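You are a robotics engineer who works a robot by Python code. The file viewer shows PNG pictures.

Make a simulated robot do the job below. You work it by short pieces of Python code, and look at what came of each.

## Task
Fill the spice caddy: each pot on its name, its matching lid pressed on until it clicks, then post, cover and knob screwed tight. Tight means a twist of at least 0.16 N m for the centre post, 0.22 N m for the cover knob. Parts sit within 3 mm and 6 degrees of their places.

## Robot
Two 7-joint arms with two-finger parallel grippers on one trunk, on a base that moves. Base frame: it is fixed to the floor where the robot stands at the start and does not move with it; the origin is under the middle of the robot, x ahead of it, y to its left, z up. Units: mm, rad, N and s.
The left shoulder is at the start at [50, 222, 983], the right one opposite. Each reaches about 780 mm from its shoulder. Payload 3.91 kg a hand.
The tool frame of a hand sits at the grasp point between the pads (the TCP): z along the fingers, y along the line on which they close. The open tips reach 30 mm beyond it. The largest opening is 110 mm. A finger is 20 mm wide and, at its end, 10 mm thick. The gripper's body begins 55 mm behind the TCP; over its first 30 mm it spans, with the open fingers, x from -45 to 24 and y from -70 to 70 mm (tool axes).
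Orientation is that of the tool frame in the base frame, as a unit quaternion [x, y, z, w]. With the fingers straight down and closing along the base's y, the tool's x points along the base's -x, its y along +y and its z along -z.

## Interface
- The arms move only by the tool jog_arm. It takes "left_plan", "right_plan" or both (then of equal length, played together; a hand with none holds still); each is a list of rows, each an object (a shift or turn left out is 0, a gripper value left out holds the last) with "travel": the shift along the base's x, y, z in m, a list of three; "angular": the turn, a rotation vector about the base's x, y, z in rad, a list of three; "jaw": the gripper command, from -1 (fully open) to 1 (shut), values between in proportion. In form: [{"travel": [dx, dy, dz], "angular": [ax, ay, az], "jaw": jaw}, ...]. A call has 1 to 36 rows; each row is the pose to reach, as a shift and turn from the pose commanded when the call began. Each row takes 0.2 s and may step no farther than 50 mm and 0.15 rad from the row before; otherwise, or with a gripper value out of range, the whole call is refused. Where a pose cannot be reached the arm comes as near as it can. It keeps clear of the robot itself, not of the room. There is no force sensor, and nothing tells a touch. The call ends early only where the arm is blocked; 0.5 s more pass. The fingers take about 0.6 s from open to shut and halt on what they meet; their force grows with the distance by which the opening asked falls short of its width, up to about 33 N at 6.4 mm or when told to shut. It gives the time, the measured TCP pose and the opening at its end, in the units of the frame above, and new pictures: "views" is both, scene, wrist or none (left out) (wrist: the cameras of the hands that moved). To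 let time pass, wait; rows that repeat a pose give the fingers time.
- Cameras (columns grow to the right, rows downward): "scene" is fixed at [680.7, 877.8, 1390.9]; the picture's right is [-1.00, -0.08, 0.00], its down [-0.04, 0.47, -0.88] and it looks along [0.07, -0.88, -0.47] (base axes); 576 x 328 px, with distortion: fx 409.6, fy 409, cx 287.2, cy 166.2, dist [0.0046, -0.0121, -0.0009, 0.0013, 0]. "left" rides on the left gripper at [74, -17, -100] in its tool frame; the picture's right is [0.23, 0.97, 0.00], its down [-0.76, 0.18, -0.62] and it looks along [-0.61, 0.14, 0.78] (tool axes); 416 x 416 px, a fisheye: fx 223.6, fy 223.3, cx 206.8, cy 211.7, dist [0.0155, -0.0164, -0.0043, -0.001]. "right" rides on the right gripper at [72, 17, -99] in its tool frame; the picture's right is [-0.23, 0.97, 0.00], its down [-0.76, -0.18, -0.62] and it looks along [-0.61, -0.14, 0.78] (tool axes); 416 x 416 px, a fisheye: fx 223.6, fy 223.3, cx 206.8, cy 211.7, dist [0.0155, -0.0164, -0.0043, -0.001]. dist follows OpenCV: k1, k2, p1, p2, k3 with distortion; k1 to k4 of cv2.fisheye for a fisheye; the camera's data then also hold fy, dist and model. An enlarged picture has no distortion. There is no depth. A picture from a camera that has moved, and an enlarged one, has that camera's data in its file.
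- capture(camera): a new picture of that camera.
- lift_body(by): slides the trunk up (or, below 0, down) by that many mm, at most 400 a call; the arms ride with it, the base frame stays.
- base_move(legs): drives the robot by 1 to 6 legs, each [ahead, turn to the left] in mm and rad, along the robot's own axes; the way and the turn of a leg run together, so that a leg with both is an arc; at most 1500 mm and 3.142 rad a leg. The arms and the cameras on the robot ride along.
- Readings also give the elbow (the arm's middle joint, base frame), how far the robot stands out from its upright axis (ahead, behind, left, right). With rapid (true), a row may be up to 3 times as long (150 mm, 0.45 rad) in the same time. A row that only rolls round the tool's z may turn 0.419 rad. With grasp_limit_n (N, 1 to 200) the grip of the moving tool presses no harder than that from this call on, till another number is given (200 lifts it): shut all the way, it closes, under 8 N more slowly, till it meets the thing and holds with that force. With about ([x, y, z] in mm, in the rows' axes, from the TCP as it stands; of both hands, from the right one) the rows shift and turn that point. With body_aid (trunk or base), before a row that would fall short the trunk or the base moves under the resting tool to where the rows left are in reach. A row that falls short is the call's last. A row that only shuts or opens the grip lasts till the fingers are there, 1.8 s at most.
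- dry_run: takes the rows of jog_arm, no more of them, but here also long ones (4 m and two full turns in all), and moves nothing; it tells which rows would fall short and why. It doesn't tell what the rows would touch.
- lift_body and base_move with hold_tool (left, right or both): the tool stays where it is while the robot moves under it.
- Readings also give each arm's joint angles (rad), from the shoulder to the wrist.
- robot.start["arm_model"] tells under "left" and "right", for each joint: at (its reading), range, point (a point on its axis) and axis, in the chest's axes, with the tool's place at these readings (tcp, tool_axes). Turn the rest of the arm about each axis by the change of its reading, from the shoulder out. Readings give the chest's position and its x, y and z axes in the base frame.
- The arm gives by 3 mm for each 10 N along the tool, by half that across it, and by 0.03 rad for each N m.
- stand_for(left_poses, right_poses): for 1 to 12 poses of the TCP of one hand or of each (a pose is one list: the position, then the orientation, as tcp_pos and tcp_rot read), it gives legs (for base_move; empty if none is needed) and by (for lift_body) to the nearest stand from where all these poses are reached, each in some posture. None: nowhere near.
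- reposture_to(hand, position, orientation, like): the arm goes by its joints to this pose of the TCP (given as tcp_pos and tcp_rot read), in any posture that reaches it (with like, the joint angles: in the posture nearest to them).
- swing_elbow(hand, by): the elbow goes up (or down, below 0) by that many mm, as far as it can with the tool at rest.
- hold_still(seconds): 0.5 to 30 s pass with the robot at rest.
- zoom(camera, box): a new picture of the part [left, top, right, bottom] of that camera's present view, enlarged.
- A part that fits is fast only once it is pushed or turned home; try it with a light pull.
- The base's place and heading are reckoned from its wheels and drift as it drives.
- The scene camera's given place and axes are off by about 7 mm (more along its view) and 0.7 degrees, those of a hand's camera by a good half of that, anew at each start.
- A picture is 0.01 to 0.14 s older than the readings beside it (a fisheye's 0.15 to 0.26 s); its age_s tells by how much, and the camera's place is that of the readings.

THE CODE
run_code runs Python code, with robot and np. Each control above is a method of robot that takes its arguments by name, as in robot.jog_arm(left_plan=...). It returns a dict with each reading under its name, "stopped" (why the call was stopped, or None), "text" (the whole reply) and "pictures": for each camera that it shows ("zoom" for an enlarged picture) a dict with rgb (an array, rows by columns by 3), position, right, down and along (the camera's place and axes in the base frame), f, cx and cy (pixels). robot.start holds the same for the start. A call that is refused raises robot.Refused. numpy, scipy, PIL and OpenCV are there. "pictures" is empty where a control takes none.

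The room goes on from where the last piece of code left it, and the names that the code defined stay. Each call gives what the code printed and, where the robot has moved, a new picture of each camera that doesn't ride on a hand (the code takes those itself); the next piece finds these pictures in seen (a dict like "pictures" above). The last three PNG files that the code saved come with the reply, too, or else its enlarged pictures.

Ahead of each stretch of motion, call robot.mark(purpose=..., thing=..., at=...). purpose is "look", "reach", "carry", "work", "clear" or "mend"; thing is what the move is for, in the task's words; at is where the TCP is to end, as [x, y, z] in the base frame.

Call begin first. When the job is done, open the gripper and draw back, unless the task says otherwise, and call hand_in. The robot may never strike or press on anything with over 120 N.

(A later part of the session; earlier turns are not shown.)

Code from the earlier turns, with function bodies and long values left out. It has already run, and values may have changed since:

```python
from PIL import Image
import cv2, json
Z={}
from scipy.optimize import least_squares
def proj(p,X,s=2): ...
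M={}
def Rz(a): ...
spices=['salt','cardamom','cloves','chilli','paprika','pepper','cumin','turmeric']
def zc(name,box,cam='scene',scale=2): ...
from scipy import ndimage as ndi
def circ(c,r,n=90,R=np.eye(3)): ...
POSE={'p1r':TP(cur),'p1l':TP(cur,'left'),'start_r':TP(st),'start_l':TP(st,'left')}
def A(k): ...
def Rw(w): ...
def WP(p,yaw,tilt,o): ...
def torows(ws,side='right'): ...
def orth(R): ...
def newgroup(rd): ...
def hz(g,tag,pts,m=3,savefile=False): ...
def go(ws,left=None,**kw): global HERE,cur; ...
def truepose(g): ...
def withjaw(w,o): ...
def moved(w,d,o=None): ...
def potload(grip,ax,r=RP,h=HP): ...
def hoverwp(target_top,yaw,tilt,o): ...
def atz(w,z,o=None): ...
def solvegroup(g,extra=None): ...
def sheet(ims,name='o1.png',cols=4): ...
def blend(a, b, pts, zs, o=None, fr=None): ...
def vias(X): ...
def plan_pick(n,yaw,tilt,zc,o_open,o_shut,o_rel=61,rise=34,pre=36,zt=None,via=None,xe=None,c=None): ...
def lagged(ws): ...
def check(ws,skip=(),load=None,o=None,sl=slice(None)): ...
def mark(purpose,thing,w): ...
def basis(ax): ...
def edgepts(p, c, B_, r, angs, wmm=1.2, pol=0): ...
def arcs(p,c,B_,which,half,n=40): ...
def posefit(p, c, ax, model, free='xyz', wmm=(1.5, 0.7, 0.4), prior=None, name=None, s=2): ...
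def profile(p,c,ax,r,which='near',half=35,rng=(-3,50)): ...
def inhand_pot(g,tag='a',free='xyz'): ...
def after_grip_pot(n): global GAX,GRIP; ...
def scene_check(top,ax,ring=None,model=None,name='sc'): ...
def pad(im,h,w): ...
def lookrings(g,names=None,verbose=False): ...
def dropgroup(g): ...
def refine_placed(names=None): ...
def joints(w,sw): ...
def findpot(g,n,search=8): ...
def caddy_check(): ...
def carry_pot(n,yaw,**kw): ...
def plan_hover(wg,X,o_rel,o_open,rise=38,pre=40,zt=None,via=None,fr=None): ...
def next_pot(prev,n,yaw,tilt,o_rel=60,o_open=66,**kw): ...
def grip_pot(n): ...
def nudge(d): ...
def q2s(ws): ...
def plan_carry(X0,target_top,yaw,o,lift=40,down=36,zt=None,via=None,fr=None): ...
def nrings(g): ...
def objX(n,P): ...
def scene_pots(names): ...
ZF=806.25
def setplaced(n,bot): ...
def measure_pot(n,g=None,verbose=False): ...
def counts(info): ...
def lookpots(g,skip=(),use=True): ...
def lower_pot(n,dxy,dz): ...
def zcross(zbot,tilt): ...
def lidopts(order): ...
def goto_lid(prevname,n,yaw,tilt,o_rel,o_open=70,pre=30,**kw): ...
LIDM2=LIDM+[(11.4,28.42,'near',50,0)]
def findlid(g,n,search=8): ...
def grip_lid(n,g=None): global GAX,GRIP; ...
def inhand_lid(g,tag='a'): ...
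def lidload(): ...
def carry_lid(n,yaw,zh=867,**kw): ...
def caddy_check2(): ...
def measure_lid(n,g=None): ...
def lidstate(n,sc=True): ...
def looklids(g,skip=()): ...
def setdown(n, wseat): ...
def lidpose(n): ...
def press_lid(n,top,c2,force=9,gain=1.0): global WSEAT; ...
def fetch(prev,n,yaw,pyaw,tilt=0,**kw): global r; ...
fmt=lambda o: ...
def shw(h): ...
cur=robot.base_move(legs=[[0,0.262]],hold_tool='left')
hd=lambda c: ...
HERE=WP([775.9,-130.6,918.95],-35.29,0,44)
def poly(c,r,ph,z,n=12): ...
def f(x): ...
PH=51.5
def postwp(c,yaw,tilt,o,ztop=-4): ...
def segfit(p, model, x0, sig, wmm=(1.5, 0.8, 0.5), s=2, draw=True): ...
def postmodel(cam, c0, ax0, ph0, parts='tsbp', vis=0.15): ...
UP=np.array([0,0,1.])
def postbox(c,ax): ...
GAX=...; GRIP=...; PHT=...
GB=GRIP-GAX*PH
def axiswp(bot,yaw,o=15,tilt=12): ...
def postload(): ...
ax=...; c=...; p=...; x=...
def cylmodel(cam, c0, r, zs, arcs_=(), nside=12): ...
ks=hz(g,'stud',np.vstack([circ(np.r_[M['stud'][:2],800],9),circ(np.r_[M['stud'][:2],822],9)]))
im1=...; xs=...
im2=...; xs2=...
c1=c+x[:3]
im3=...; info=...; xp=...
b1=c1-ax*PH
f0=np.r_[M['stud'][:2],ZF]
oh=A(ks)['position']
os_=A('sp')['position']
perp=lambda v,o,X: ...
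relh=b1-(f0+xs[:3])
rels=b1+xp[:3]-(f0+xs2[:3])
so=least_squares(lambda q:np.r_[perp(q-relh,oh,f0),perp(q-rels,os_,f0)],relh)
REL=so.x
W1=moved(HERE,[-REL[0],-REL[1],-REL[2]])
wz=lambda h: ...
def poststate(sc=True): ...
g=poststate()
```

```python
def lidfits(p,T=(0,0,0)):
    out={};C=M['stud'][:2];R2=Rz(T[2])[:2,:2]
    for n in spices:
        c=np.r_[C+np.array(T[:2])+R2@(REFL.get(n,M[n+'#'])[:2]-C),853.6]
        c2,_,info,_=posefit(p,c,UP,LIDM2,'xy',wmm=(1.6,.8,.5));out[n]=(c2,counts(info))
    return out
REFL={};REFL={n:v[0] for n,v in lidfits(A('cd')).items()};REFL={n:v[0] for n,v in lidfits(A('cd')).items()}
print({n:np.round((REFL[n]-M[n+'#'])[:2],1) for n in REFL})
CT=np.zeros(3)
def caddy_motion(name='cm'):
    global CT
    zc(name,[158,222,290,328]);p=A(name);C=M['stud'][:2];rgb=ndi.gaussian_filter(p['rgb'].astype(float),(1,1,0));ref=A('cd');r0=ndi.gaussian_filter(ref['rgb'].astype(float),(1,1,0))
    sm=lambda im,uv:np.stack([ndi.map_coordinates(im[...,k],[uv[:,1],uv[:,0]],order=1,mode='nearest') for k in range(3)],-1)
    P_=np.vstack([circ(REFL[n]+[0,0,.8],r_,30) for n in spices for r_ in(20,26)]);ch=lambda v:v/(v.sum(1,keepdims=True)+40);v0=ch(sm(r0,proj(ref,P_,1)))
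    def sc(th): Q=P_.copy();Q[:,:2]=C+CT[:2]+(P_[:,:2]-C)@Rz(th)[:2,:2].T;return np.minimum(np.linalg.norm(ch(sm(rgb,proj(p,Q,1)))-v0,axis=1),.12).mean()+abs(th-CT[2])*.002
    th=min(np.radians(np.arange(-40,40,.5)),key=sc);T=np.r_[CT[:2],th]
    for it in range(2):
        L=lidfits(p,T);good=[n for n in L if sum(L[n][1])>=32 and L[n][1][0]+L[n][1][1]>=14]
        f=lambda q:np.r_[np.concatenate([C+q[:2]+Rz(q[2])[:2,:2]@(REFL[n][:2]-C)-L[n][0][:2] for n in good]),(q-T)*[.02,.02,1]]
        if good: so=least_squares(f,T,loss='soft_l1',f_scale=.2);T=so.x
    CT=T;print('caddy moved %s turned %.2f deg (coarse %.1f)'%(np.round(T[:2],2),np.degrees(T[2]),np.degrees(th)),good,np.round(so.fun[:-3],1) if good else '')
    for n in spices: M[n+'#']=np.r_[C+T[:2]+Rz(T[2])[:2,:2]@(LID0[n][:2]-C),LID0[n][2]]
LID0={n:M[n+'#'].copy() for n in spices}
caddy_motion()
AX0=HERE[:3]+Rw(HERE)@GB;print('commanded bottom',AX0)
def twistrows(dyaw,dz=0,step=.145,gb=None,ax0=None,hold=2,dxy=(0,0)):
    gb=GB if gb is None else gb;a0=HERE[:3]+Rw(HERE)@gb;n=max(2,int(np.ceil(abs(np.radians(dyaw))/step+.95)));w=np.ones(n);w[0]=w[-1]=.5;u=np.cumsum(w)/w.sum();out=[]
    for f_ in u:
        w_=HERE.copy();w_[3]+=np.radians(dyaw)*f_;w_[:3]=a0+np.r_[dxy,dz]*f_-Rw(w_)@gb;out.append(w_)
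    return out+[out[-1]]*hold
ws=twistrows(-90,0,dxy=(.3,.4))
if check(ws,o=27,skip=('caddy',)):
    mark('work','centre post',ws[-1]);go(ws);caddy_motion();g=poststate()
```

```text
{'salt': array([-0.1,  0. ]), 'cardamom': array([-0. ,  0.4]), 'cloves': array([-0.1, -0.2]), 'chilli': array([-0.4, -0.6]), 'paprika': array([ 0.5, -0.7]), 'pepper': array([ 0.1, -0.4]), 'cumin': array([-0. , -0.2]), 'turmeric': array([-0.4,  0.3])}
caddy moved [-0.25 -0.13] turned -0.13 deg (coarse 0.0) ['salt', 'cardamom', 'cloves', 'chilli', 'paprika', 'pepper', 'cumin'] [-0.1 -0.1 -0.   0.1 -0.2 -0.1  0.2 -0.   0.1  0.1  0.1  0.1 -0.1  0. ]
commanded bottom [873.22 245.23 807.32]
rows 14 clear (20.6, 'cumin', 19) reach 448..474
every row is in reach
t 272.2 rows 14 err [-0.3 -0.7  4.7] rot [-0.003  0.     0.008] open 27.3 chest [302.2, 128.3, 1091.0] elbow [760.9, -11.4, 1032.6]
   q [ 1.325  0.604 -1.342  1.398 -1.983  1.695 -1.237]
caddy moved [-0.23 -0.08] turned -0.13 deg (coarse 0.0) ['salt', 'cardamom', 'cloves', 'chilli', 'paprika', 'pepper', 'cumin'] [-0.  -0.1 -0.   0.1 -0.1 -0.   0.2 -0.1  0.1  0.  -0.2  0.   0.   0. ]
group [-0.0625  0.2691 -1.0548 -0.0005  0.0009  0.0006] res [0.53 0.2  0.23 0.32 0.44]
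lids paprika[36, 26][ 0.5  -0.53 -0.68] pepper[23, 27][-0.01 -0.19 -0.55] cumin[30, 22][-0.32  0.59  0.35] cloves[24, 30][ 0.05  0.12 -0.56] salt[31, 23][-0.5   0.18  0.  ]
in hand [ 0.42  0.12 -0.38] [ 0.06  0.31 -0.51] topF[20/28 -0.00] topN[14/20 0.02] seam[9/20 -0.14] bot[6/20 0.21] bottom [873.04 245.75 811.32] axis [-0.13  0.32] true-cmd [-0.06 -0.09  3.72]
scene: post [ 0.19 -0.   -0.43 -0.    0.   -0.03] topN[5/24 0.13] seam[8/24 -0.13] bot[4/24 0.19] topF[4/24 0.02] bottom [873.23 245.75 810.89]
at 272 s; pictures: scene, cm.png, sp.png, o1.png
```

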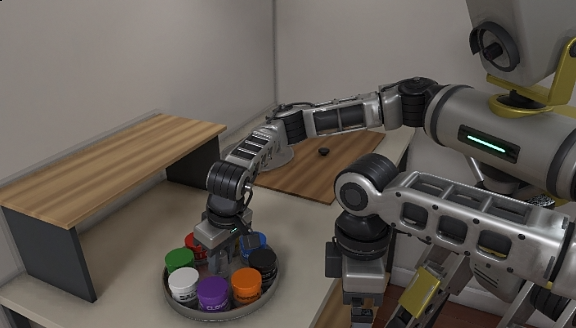

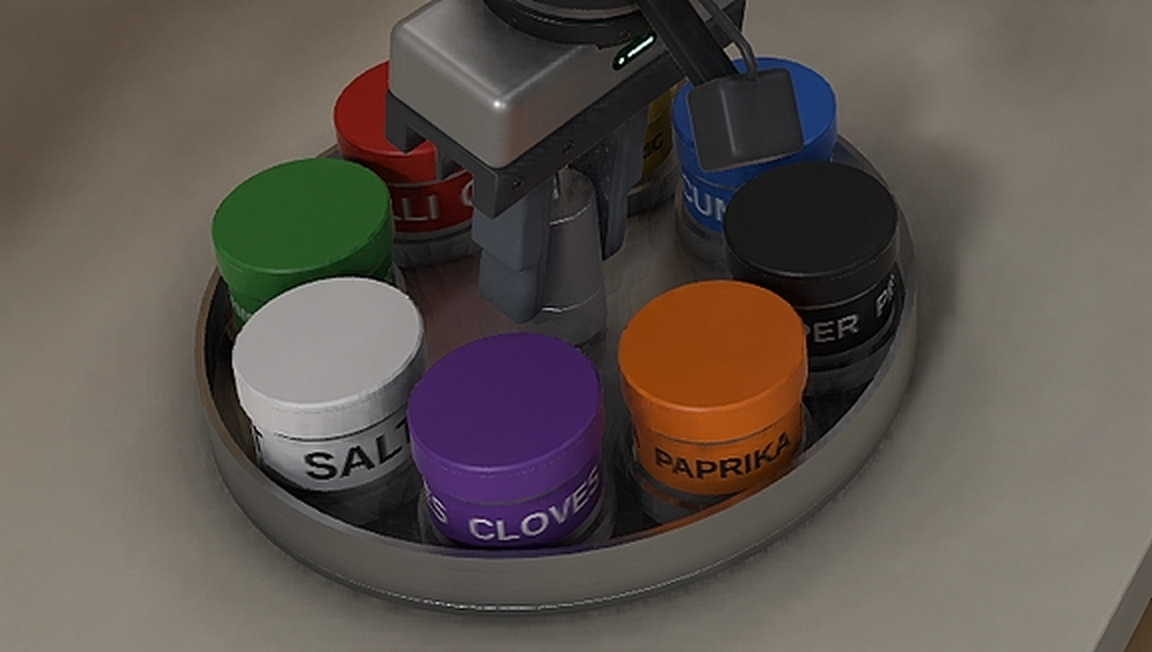

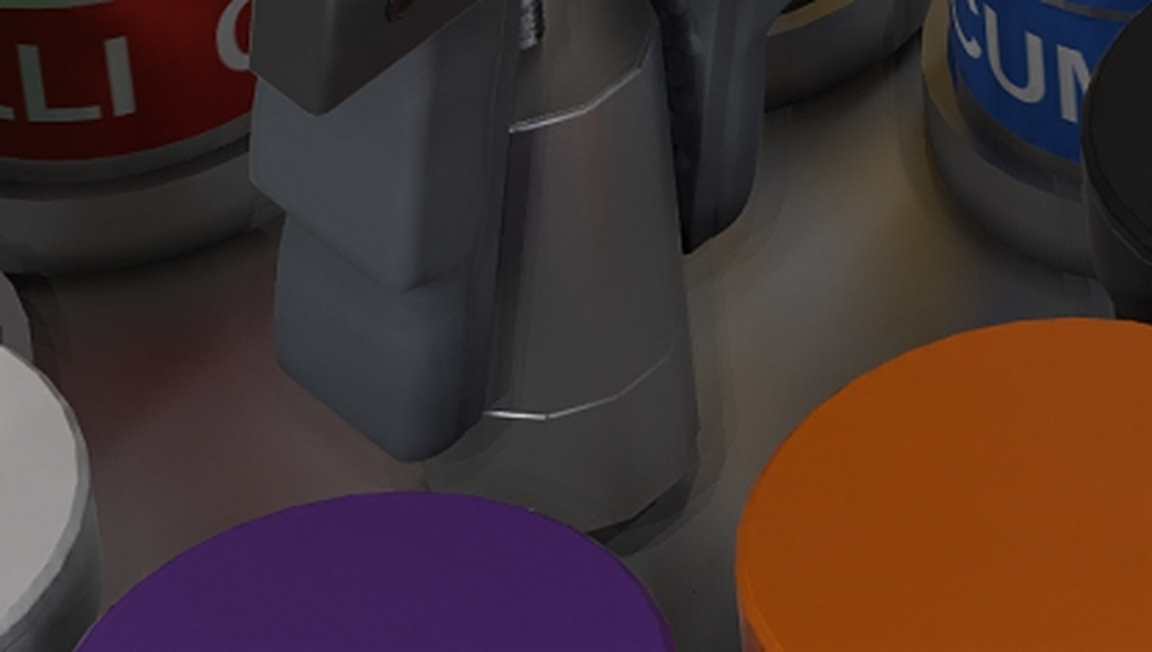

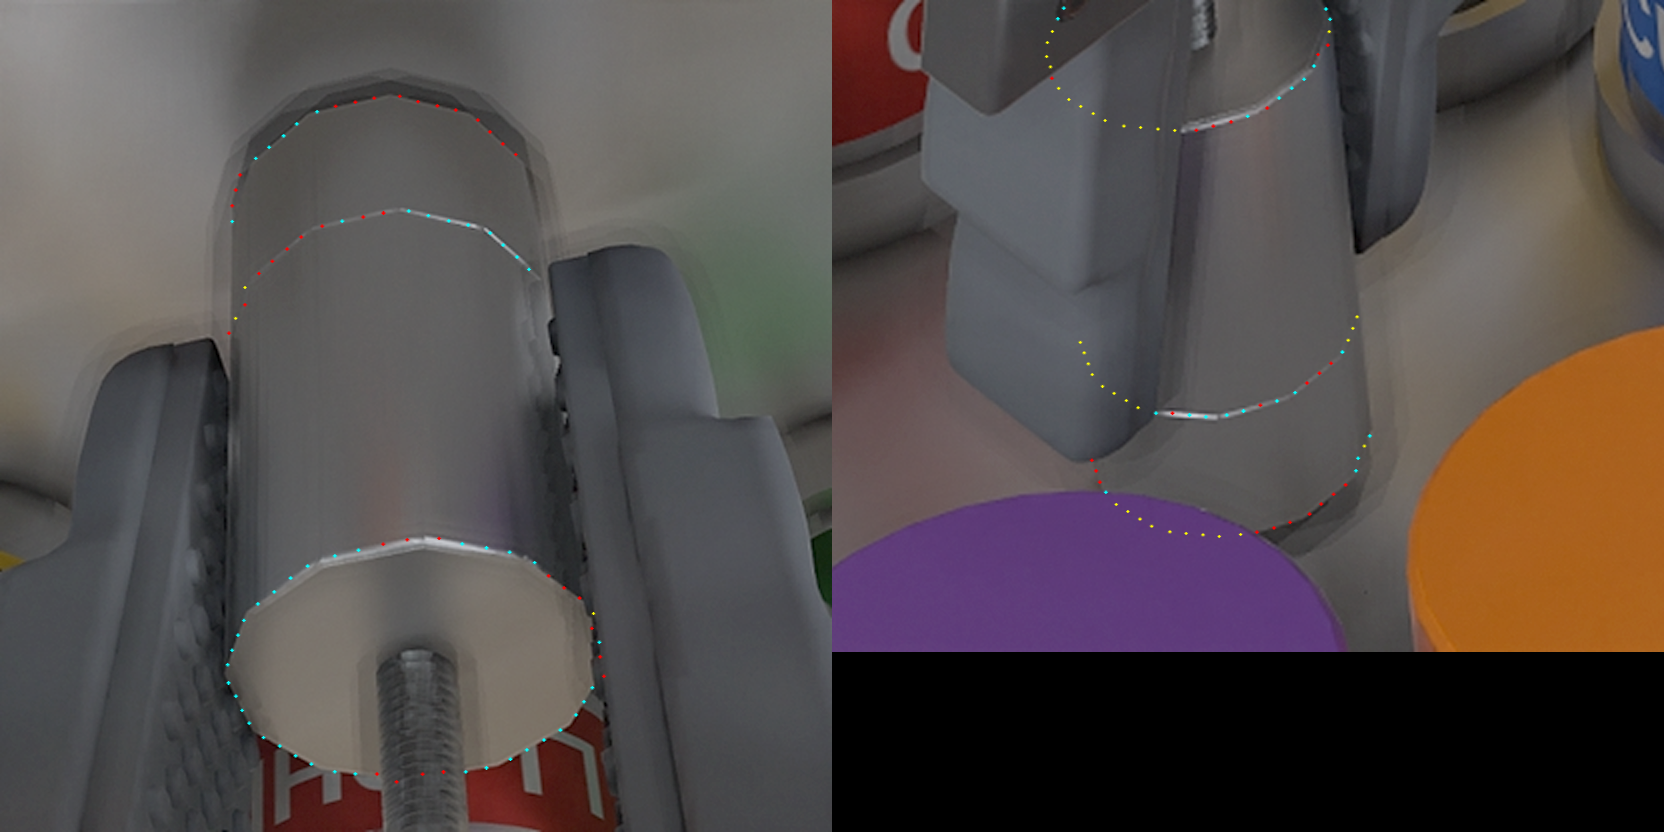

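```python
SP=[Z['sp']]
ws=twistrows(-105,-.3)
if check(ws,o=27,skip=('caddy',)):
    go(ws);caddy_motion();g=poststate();SP.append(Z['sp'])
```

```text
rows 16 clear (21.5, 'paprika', 19) reach 476..530
every row is in reach
t 275.5 rows 16 err [0.4 0.2 2.6] rot [0.001 0.002 0.009] open 27.3 chest [303.1, 127.3, 1090.0] elbow [756.2, 26.6, 1028.6]
   q [ 1.311  0.475 -1.211  1.023 -1.817  1.847  0.351]
caddy moved [-0.22 -0.07] turned -0.13 deg (coarse 0.0) ['salt', 'cardamom', 'cloves', 'chilli', 'paprika', 'pepper', 'cumin'] [-0.  -0.1  0.   0.1 -0.  -0.   0.2 -0.   0.1 -0.  -0.1  0.  -0.1  0.1]
group [ 0.6405 -0.4685  0.3926  0.0007  0.0006 -0.0009] res [0.53 0.67 0.2  0.21 0.4 ]
lids chilli[26, 33][-0.55 -0.84 -0.25] paprika[26, 23][ 1.07 -0.62  0.31] cloves[25, 32][-0.11  0.12  0.13] salt[18, 22][ 0.01  0.18 -0.37] cardamom[27, 34][ 0.11  0.26 -0.33]
in hand [ 0.35  0.11 -0.49] [-0.26 -0.06 -0.22] topF[22/28 0.00] topN[9/20 0.19] seam[4/20 -0.20] bot[19/20 0.03] bottom [874.35 245.68 811.43] axis [0.31 0.09] true-cmd [ 0.53 -0.25  4.01]
scene: post [-1.35 -0.   -1.17  0.    0.   -0.02] topF[2/28 0.01] topN[0/20 0.27] seam[9/20 -0.05] bot[7/20 0.04] bottom [873.01 245.68 810.26]
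at 276 s; pictures: scene, cm.png, sp.png, o1.png
```

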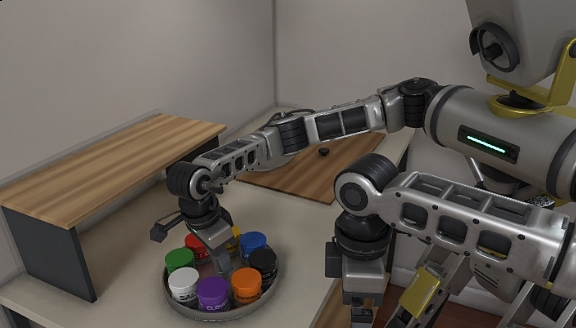

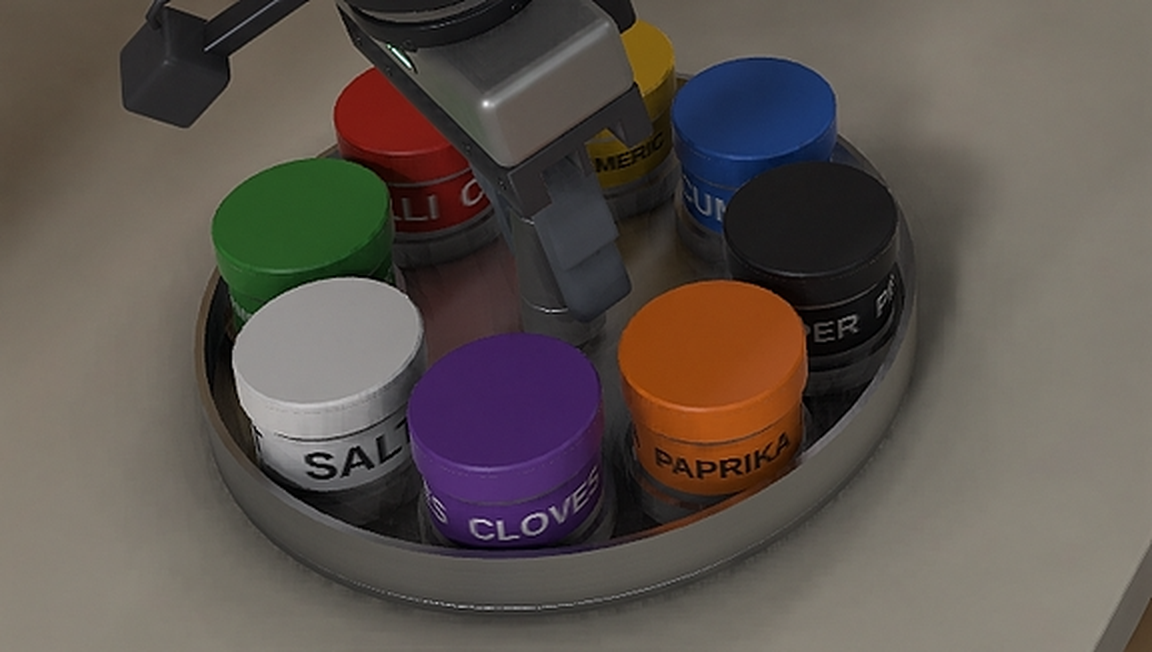

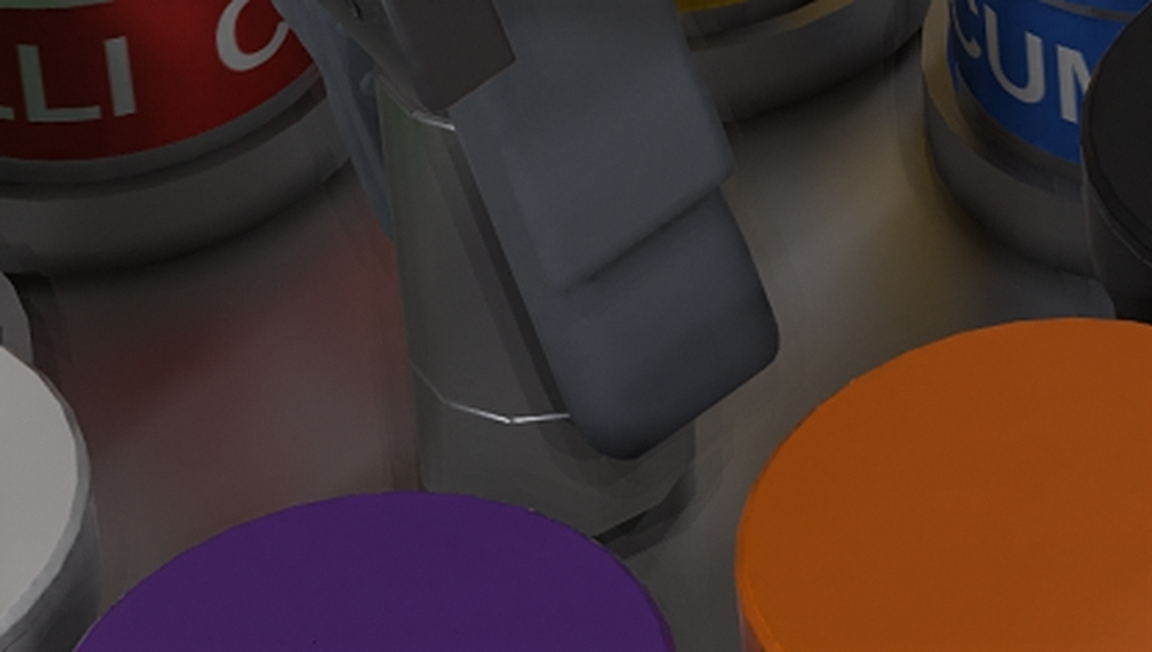

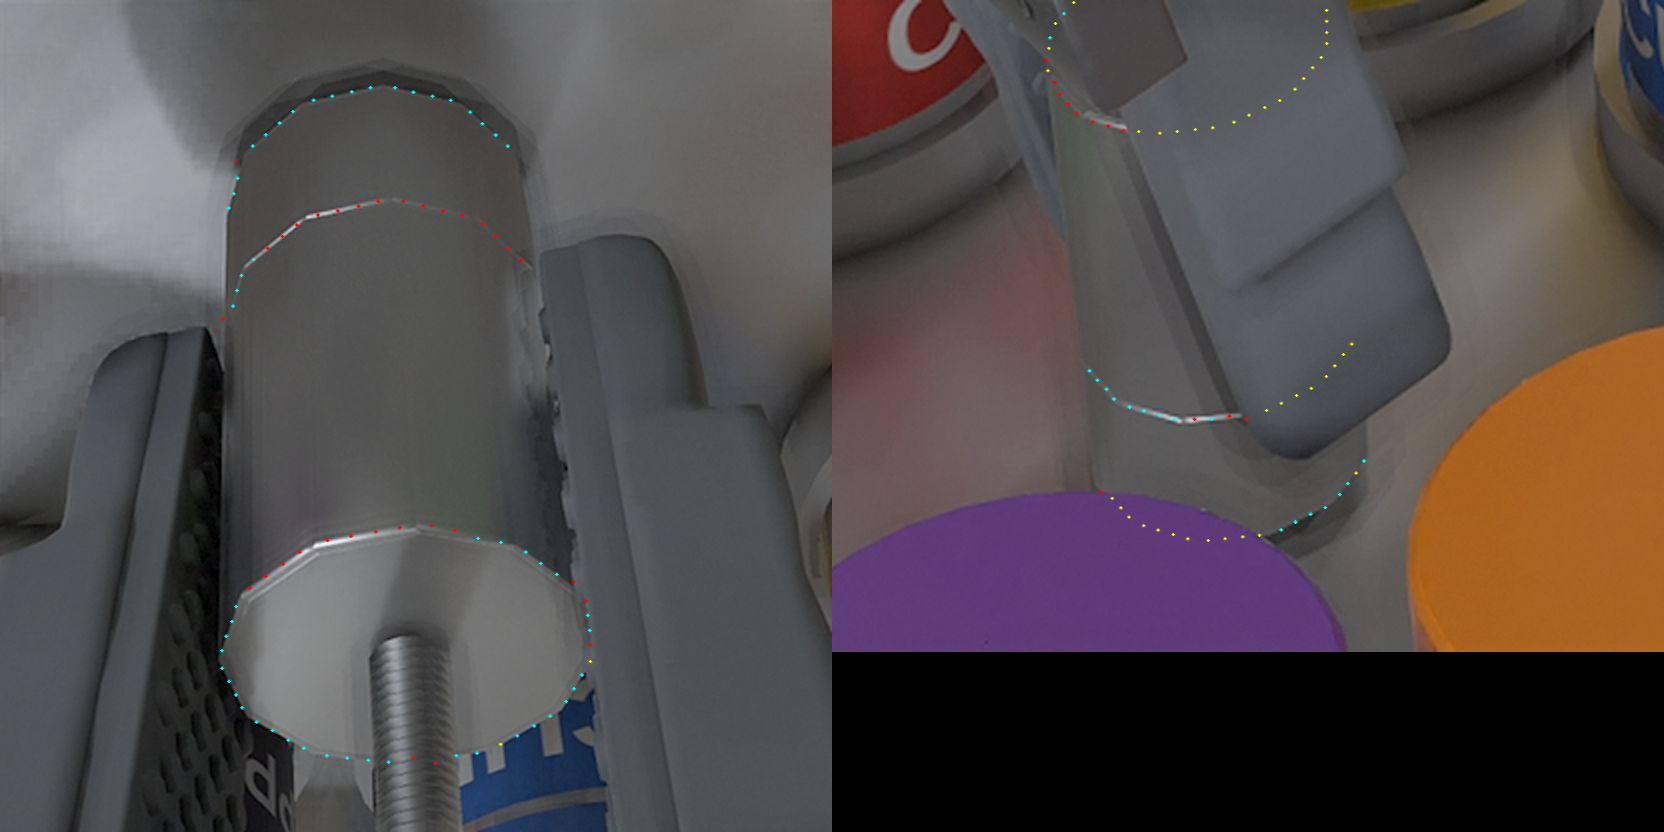

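```python
ws=twistrows(-133,-.7)
if check(ws,o=27,skip=('caddy',)):
    go(ws);caddy_motion();g=poststate();SP.append(Z['sp']);print(cur["right joints allow a turn about the tool's z of"])
```

```text
rows 19 clear (20.9, 'cloves', 4) reach 467..530
every row is in reach
t 279.4 rows 19 err [ 0.4 -1.3  3.9] rot [ 0.    -0.003  0.004] open 27.3 chest [303.0, 127.4, 1090.0] elbow [746.6, -51.0, 986.5]
   q [ 1.084  0.703 -0.96   1.44  -1.901  1.587  2.754]
caddy moved [-0.22 -0.07] turned -0.12 deg (coarse 0.0) ['salt', 'cardamom', 'cloves', 'chilli', 'paprika', 'pepper', 'cumin'] [-0.  -0.1 -0.1  0.1 -0.  -0.1  0.3 -0.   0.1 -0.  -0.2  0.1 -0.   0. ]
group [-0.1987  0.1528  0.8025 -0.0008  0.0004  0.0025] res [0.31 0.7  0.22 0.18 0.45]
lids turmeric[26, 40][-0.25  0.05 -0.29] chilli[20, 36][-0.23 -0.65 -0.25] pepper[26, 31][ 0.15  0.13 -0.14] cumin[33, 28][0.06 0.18 0.04] cardamom[30, 25][-0.03 -0.04  0.55]
in hand [-0.87 -0.13  0.72] [ 0.21  1.46 -0.44] topF[13/28 -0.02] topN[12/20 -0.06] seam[12/20 -0.04] bot[18/20 0.02] bottom [874.14 246.06 810.04] axis [-0.16 -0.22] true-cmd [ 0.36 -0.55  4.25]
scene: post [-0.55 -0.   -0.51  0.    0.    0.01] topN[17/24 -0.01] seam[2/24 -0.39] bot[8/24 0.03] topF[3/24 0.06] bottom [873.59 246.06 809.54]
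[0.524, -5.76]
at 279 s; pictures: scene, cm.png, sp.png, o1.png
```

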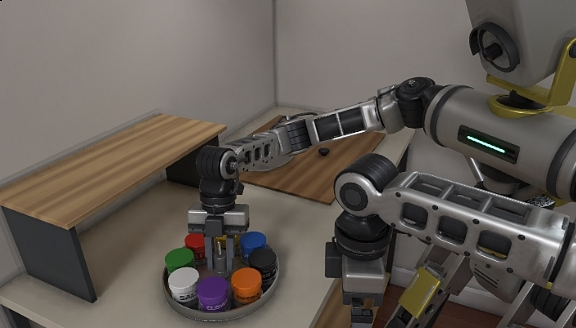

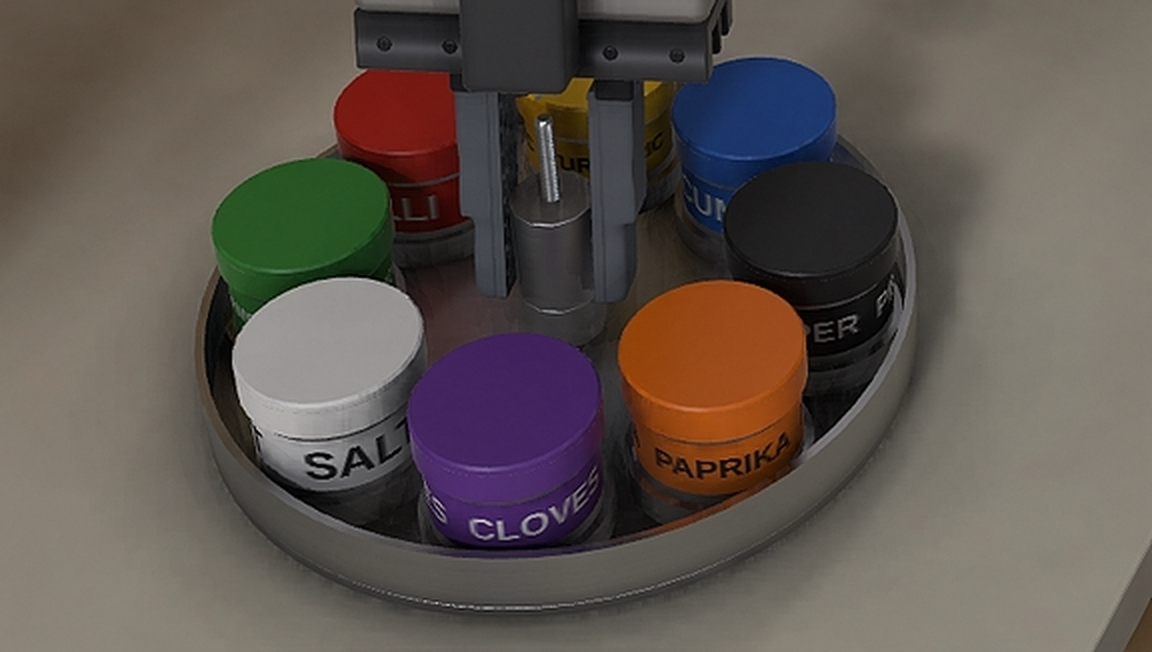

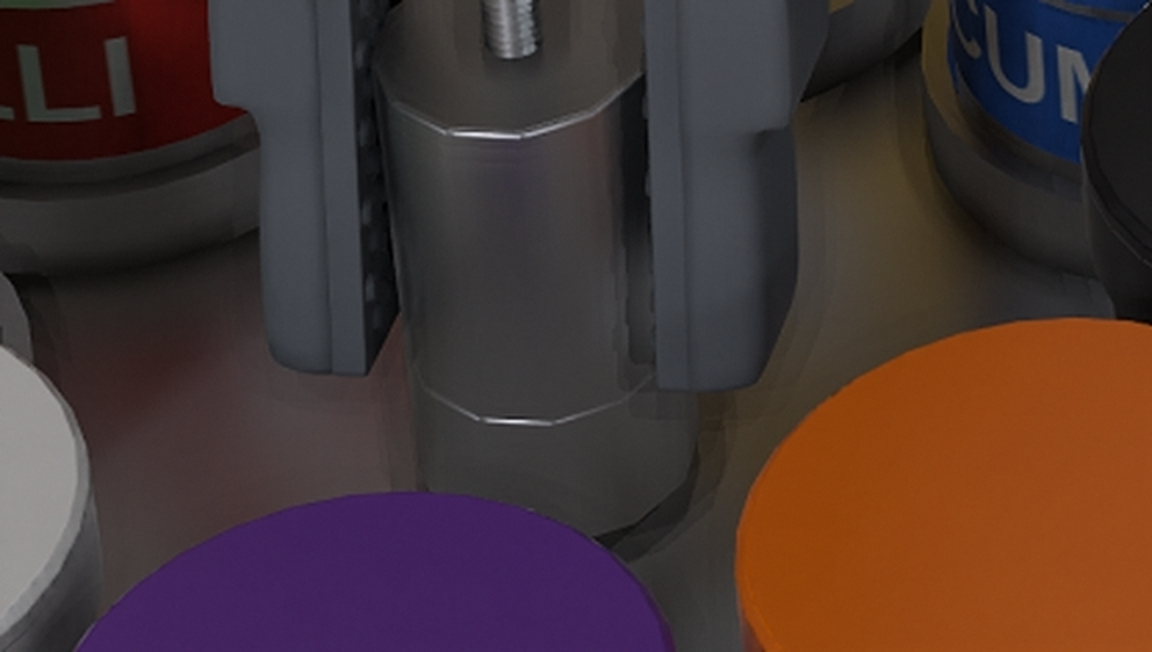

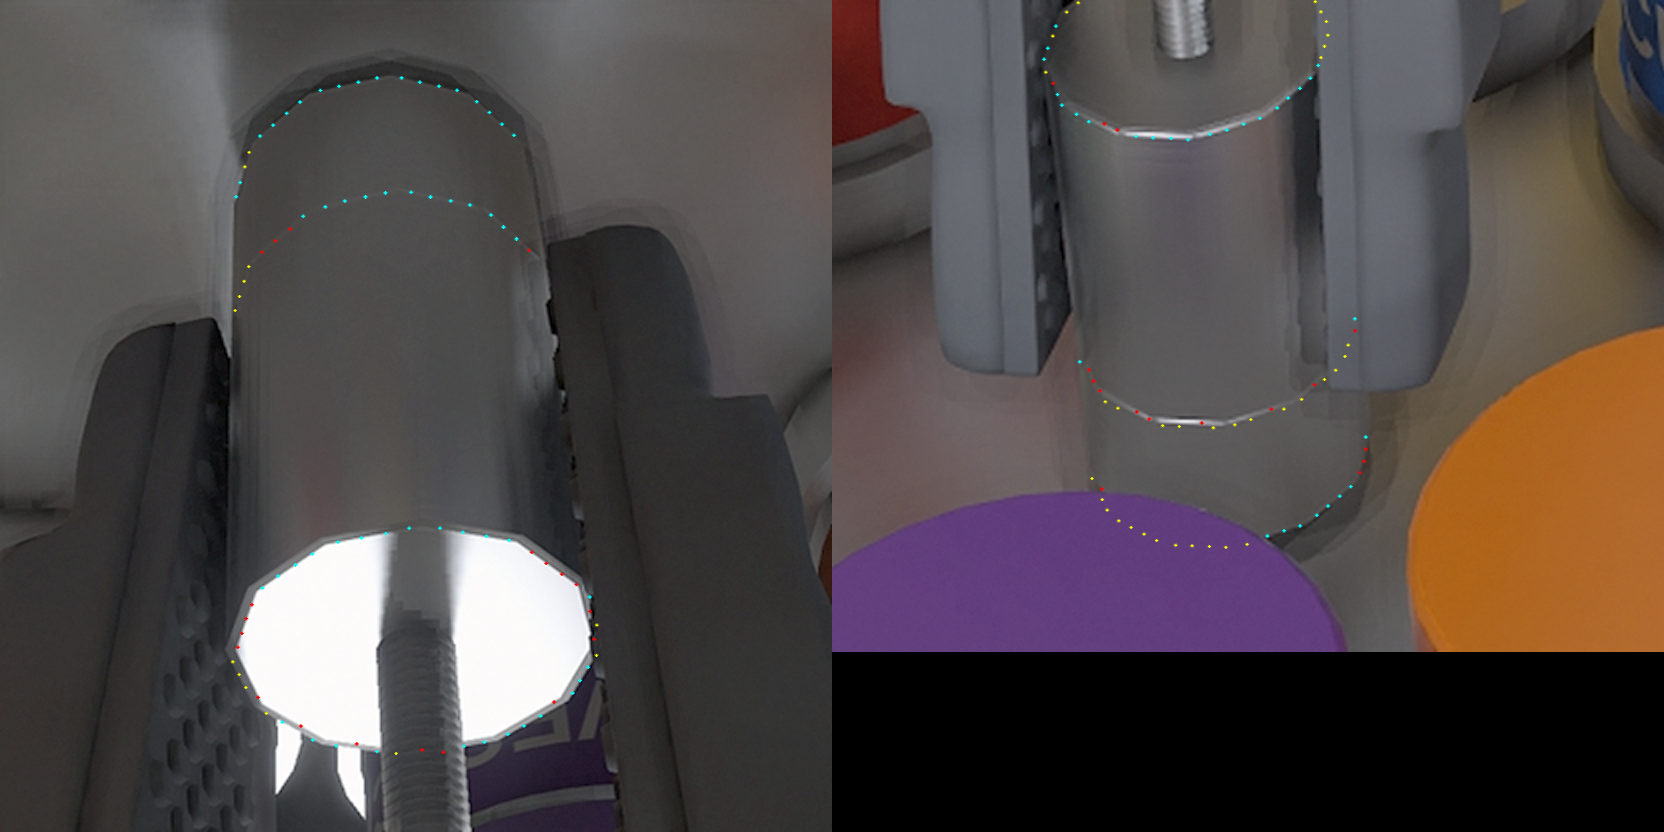

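```python
axc=(HERE[:3]+Rw(HERE)@GB)[:2];print(axc,np.degrees(HERE[3]))
for yaw in(60,55,-270,-275): print(yaw,np.round(joints(WP(np.r_[axc,858],yaw,0,40),1.7),2))
def rollrows(w0,dyaw,step=.40,dz=0,ease=(1,1)):
    a=abs(np.radians(dyaw));n=max(1,int(np.ceil(a/step+.5*sum(ease)-1e-9)));w=np.ones(n)
    if ease[0]: w[0]=.5
    if ease[1]: w[-1]=.5
    out=[]
    for f_ in np.cumsum(w)/w.sum():
        w_=np.array(w0,float);w_[3]+=np.radians(dyaw)*f_;w_[2]+=dz*f_;out.append(w_)
    return out
a=moved(HERE,[0,0,4.5]);b=withjaw(a,44);v=WP(np.r_[axc,857.5],np.degrees(HERE[3]),0,44)
ws=[a,b,(b+v)/2,v]+rollrows(v,330)
print(len(ws),np.round(v-b,2),robot.dry_run(right_plan=torows(ws))['text'])
PPHW=PHT+HERE[3]-np.radians(.4)
go(ws[:2]);go(ws[2:]+[ws[-1]])
def postlook(c,ph,sc=True):
    g=newgroup(cur);looklids(g);p,R=truepose(g);k=hz(g,'post',np.vstack([postbox(c,UP)[90:],circ(np.r_[M['stud'][:2],806],12)]))
    x,info,im=segfit(A(k),postmodel(A(k),c,UP,ph,'tsb'),np.zeros(6),[2,2,2,.002,.002,.3],wmm=(1.6,.8,.5));c1=c+x[:3]
    print('post top',c1,'turned %.1f'%np.degrees(x[5]),info,'in hand',R.T@(c1-p),'phase in hand %.1f'%(np.degrees(ph+x[5]-np.arctan2(-R[1,0],-R[0,0]))%30),'true-cmd',p-HERE[:3],'open',cur['right_opening'])
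    zc('sp',[208,252,238,284]);Image.fromarray(np.hstack([im,pad(cv2.resize(Z['sp']['rgb'],None,fx=2,fy=2,interpolation=cv2.INTER_CUBIC)[:,160:992],832,832)])).save('o1.png');return c1,ph+x[5],R.T@(c1-p)
c1,ph1,inh=postlook(np.array([873.7,245.6,861.]),PPHW)
```

```text
[873.52 245.63] -270.0
60 [ 1.38  0.65 -1.41  1.32 -1.73  1.58 -2.93]
55 [ 1.38  0.65 -1.41  1.32 -1.73  1.58 -2.84]
-270 [ 1.38  0.65 -1.41  1.32 -1.73  1.58  2.83]
-275 [ 1.38  0.65 -1.41  1.32 -1.73  1.58  2.92]
20 [-0.15  1.94 -0.6   0.   -0.21  0.  ] every row is in reach
t 280.1 rows 2 err [-0.9 -1.2 -2.2] rot [ 0.    -0.003  0.004] open 44.0 chest [303.6, 127.7, 1089.9] elbow [746.6, -51.0, 986.5]
   q [ 1.084  0.705 -0.96   1.442 -1.901  1.587  2.756]
t 284.1 rows 19 err [-0.8 -0.5 -1.2] rot [ 0.003 -0.001  0.004] open 44.0 chest [302.7, 128.9, 1091.3] elbow [769.1, -22.6, 1047.8]
   q [ 1.386  0.653 -1.415  1.314 -1.723  1.571 -2.941]
group [ 0.6552  0.012   0.9679  0.0006  0.001  -0.0425] res [0.47 0.24 0.22 0.53 0.06]
lids turmeric[25, 32][0.14 0.44 0.11] chilli[29, 34][-0.29  0.18  0.48] pepper[39, 31][-0.2  -0.58  0.2 ] cumin[31, 29][ 0.02 -0.02  0.43]
post top [873.09 245.31 862.99] turned 0.6 topN[10/16 -0.01] seam[1/16 -0.19] bot[16/16 0.02] topF[24/32 -0.00] in hand [ 0.62  0.13 -5.31] phase in hand 17.8 true-cmd [0.   0.15 0.18] open 44.0
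at 284 s; pictures: scene, sp.png, o1.png
```

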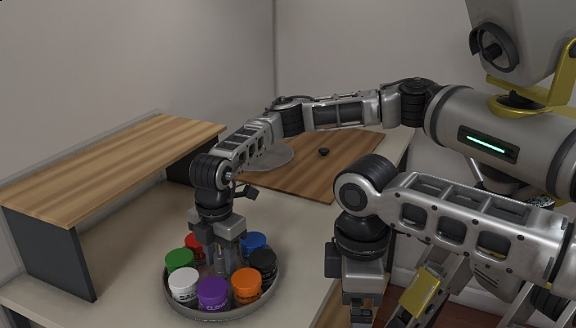

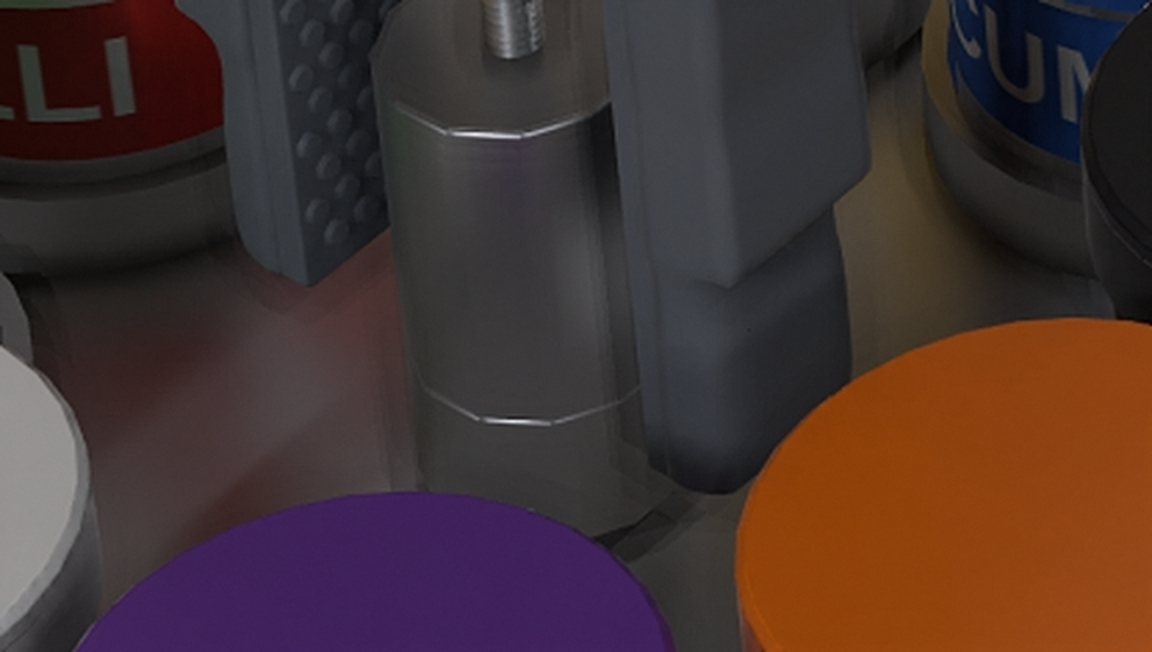

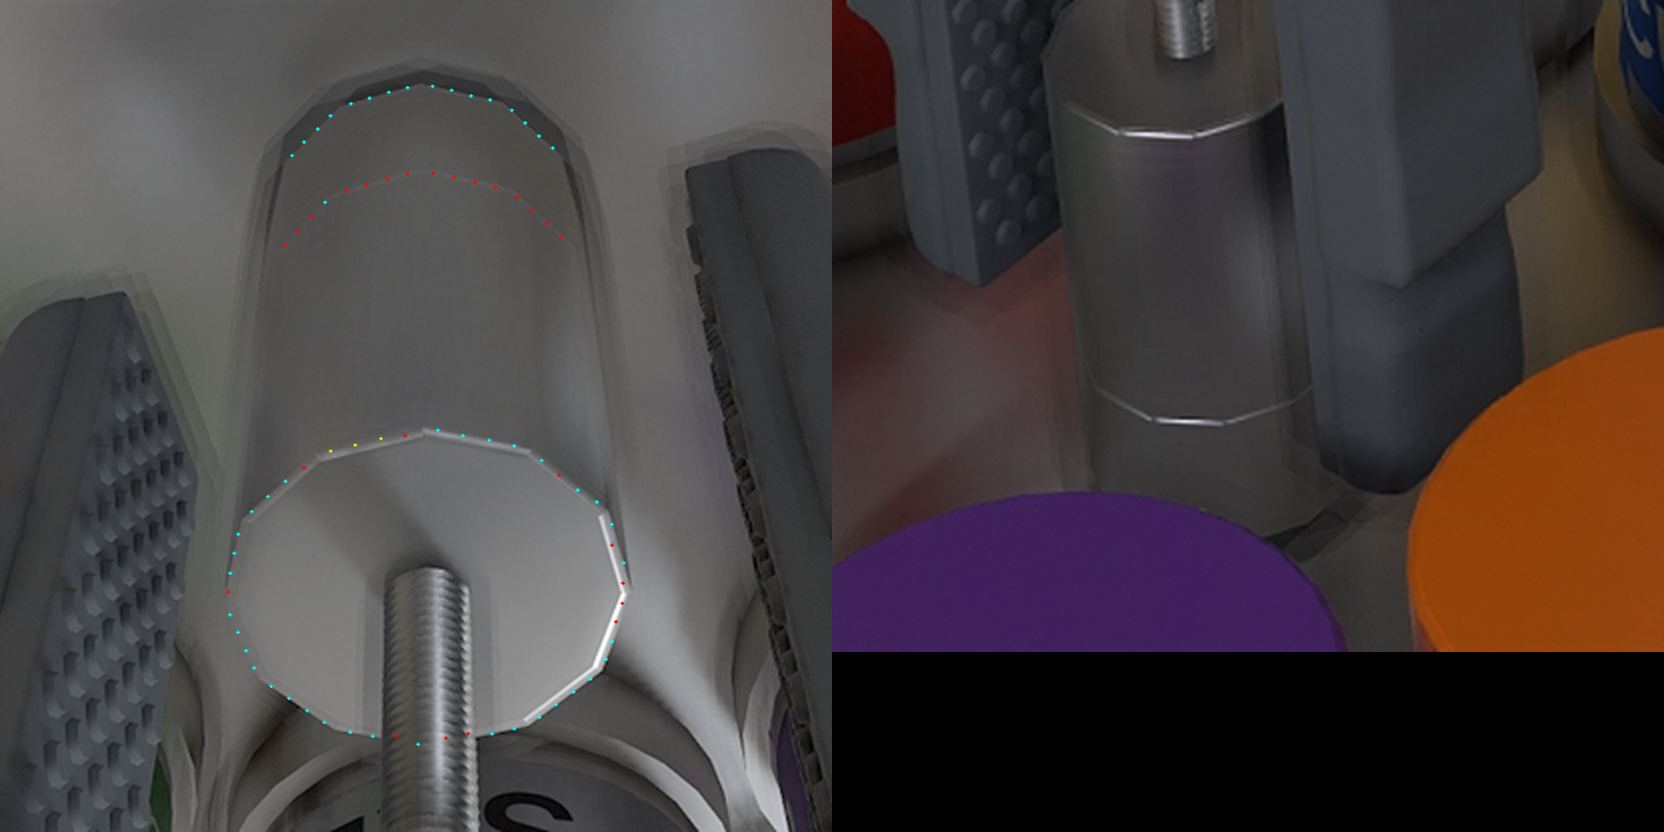

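```python
def seamz():
    # row of the seam's near edge in the scene enlargement, and the post's turn
    p=A('sp');best=None
    for z0 in np.arange(855.5,862.6,1.):
        x,info,im=segfit(p,postmodel(p,np.array([873.6,245.93,z0]),UP,PPHW,'ts'),np.zeros(6),[.3,1e-4,1,1e-5,1e-5,.05],wmm=(.7,.5,.4))
        n=sum(int(s.split('[')[1].split('/')[0]) for s in info.split(']') if '[' in s)
        if best is None or n>best[0]: best=(n,z0+x[2],np.degrees(x[5]),info)
    print('scene: post top %.2f gap %.2f turn %.1f'%(best[1],best[1]-PH-ZF,best[2]),best[3])
seamz()
go([withjaw(HERE,15)],grasp_limit_n=6)
ws=rollrows(HERE,-165,step=.33,dz=-.8);go(ws+[ws[-1]]*3);PPHW+=np.radians(-165)
caddy_motion();c1,ph1,inh=postlook(np.array([873.5,245.6,861.]),PPHW);seamz()
```

```text
scene: post top 861.73 gap 3.98 turn -0.2 topN[8/24 -0.01] seam[18/24 -0.00] topF[3/24 0.09]
t 285.7 rows 1 err [-0.8 -0.4 -1.4] rot [-0.004 -0.     0.004] open 27.4 chest [302.7, 128.8, 1091.3] elbow [766.5, -21.0, 1047.5]
   q [ 1.388  0.648 -1.419  1.309 -1.724  1.576 -2.939]
t 288.4 rows 13 err [-0.3 -0.7 -0.5] rot [ 0.003 -0.     0.004] open 27.4 chest [302.9, 128.9, 1091.3] elbow [764.2, -21.1, 1029.9]
   q [ 1.304  0.641 -1.279  1.318 -1.81   1.635 -0.068]
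caddy moved [-0.3  -0.06] turned -0.15 deg (coarse 0.0) ['salt', 'cardamom', 'cloves', 'chilli', 'paprika', 'pepper', 'cumin'] [-0.1 -0.1 -0.1  0.1 -0.1 -0.   0.2 -0.1  0.1  0.   0.1  0.  -0.1  0.1]
group [ 0.8112  0.5862  0.1817 -0.0001  0.0001 -0.0025] res [0.66 0.37 0.1  0.13]
lids paprika[28, 38][ 0.53 -0.57  0.27] cloves[27, 31][-0.19  0.17  0.37] salt[38, 35][-0.12  0.11  0.39] cardamom[25, 36][-0.05  0.29  0.3 ]
post top [873.01 245.17 860.98] turned 1.3 topN[8/16 -0.04] seam[13/16 -0.04] bot[11/16 0.11] topF[18/32 -0.01] in hand [-0.19 -0.42 -4.96] phase in hand 16.4 true-cmd [-0.06 -0.37 -0.68] open 27.4
scene: post top 861.16 gap 3.41 turn 0.5 topF[6/28 0.04] topN[11/20 -0.02] seam[15/20 0.02]
at 288 s; pictures: scene, cm.png, sp.png, o1.png
```

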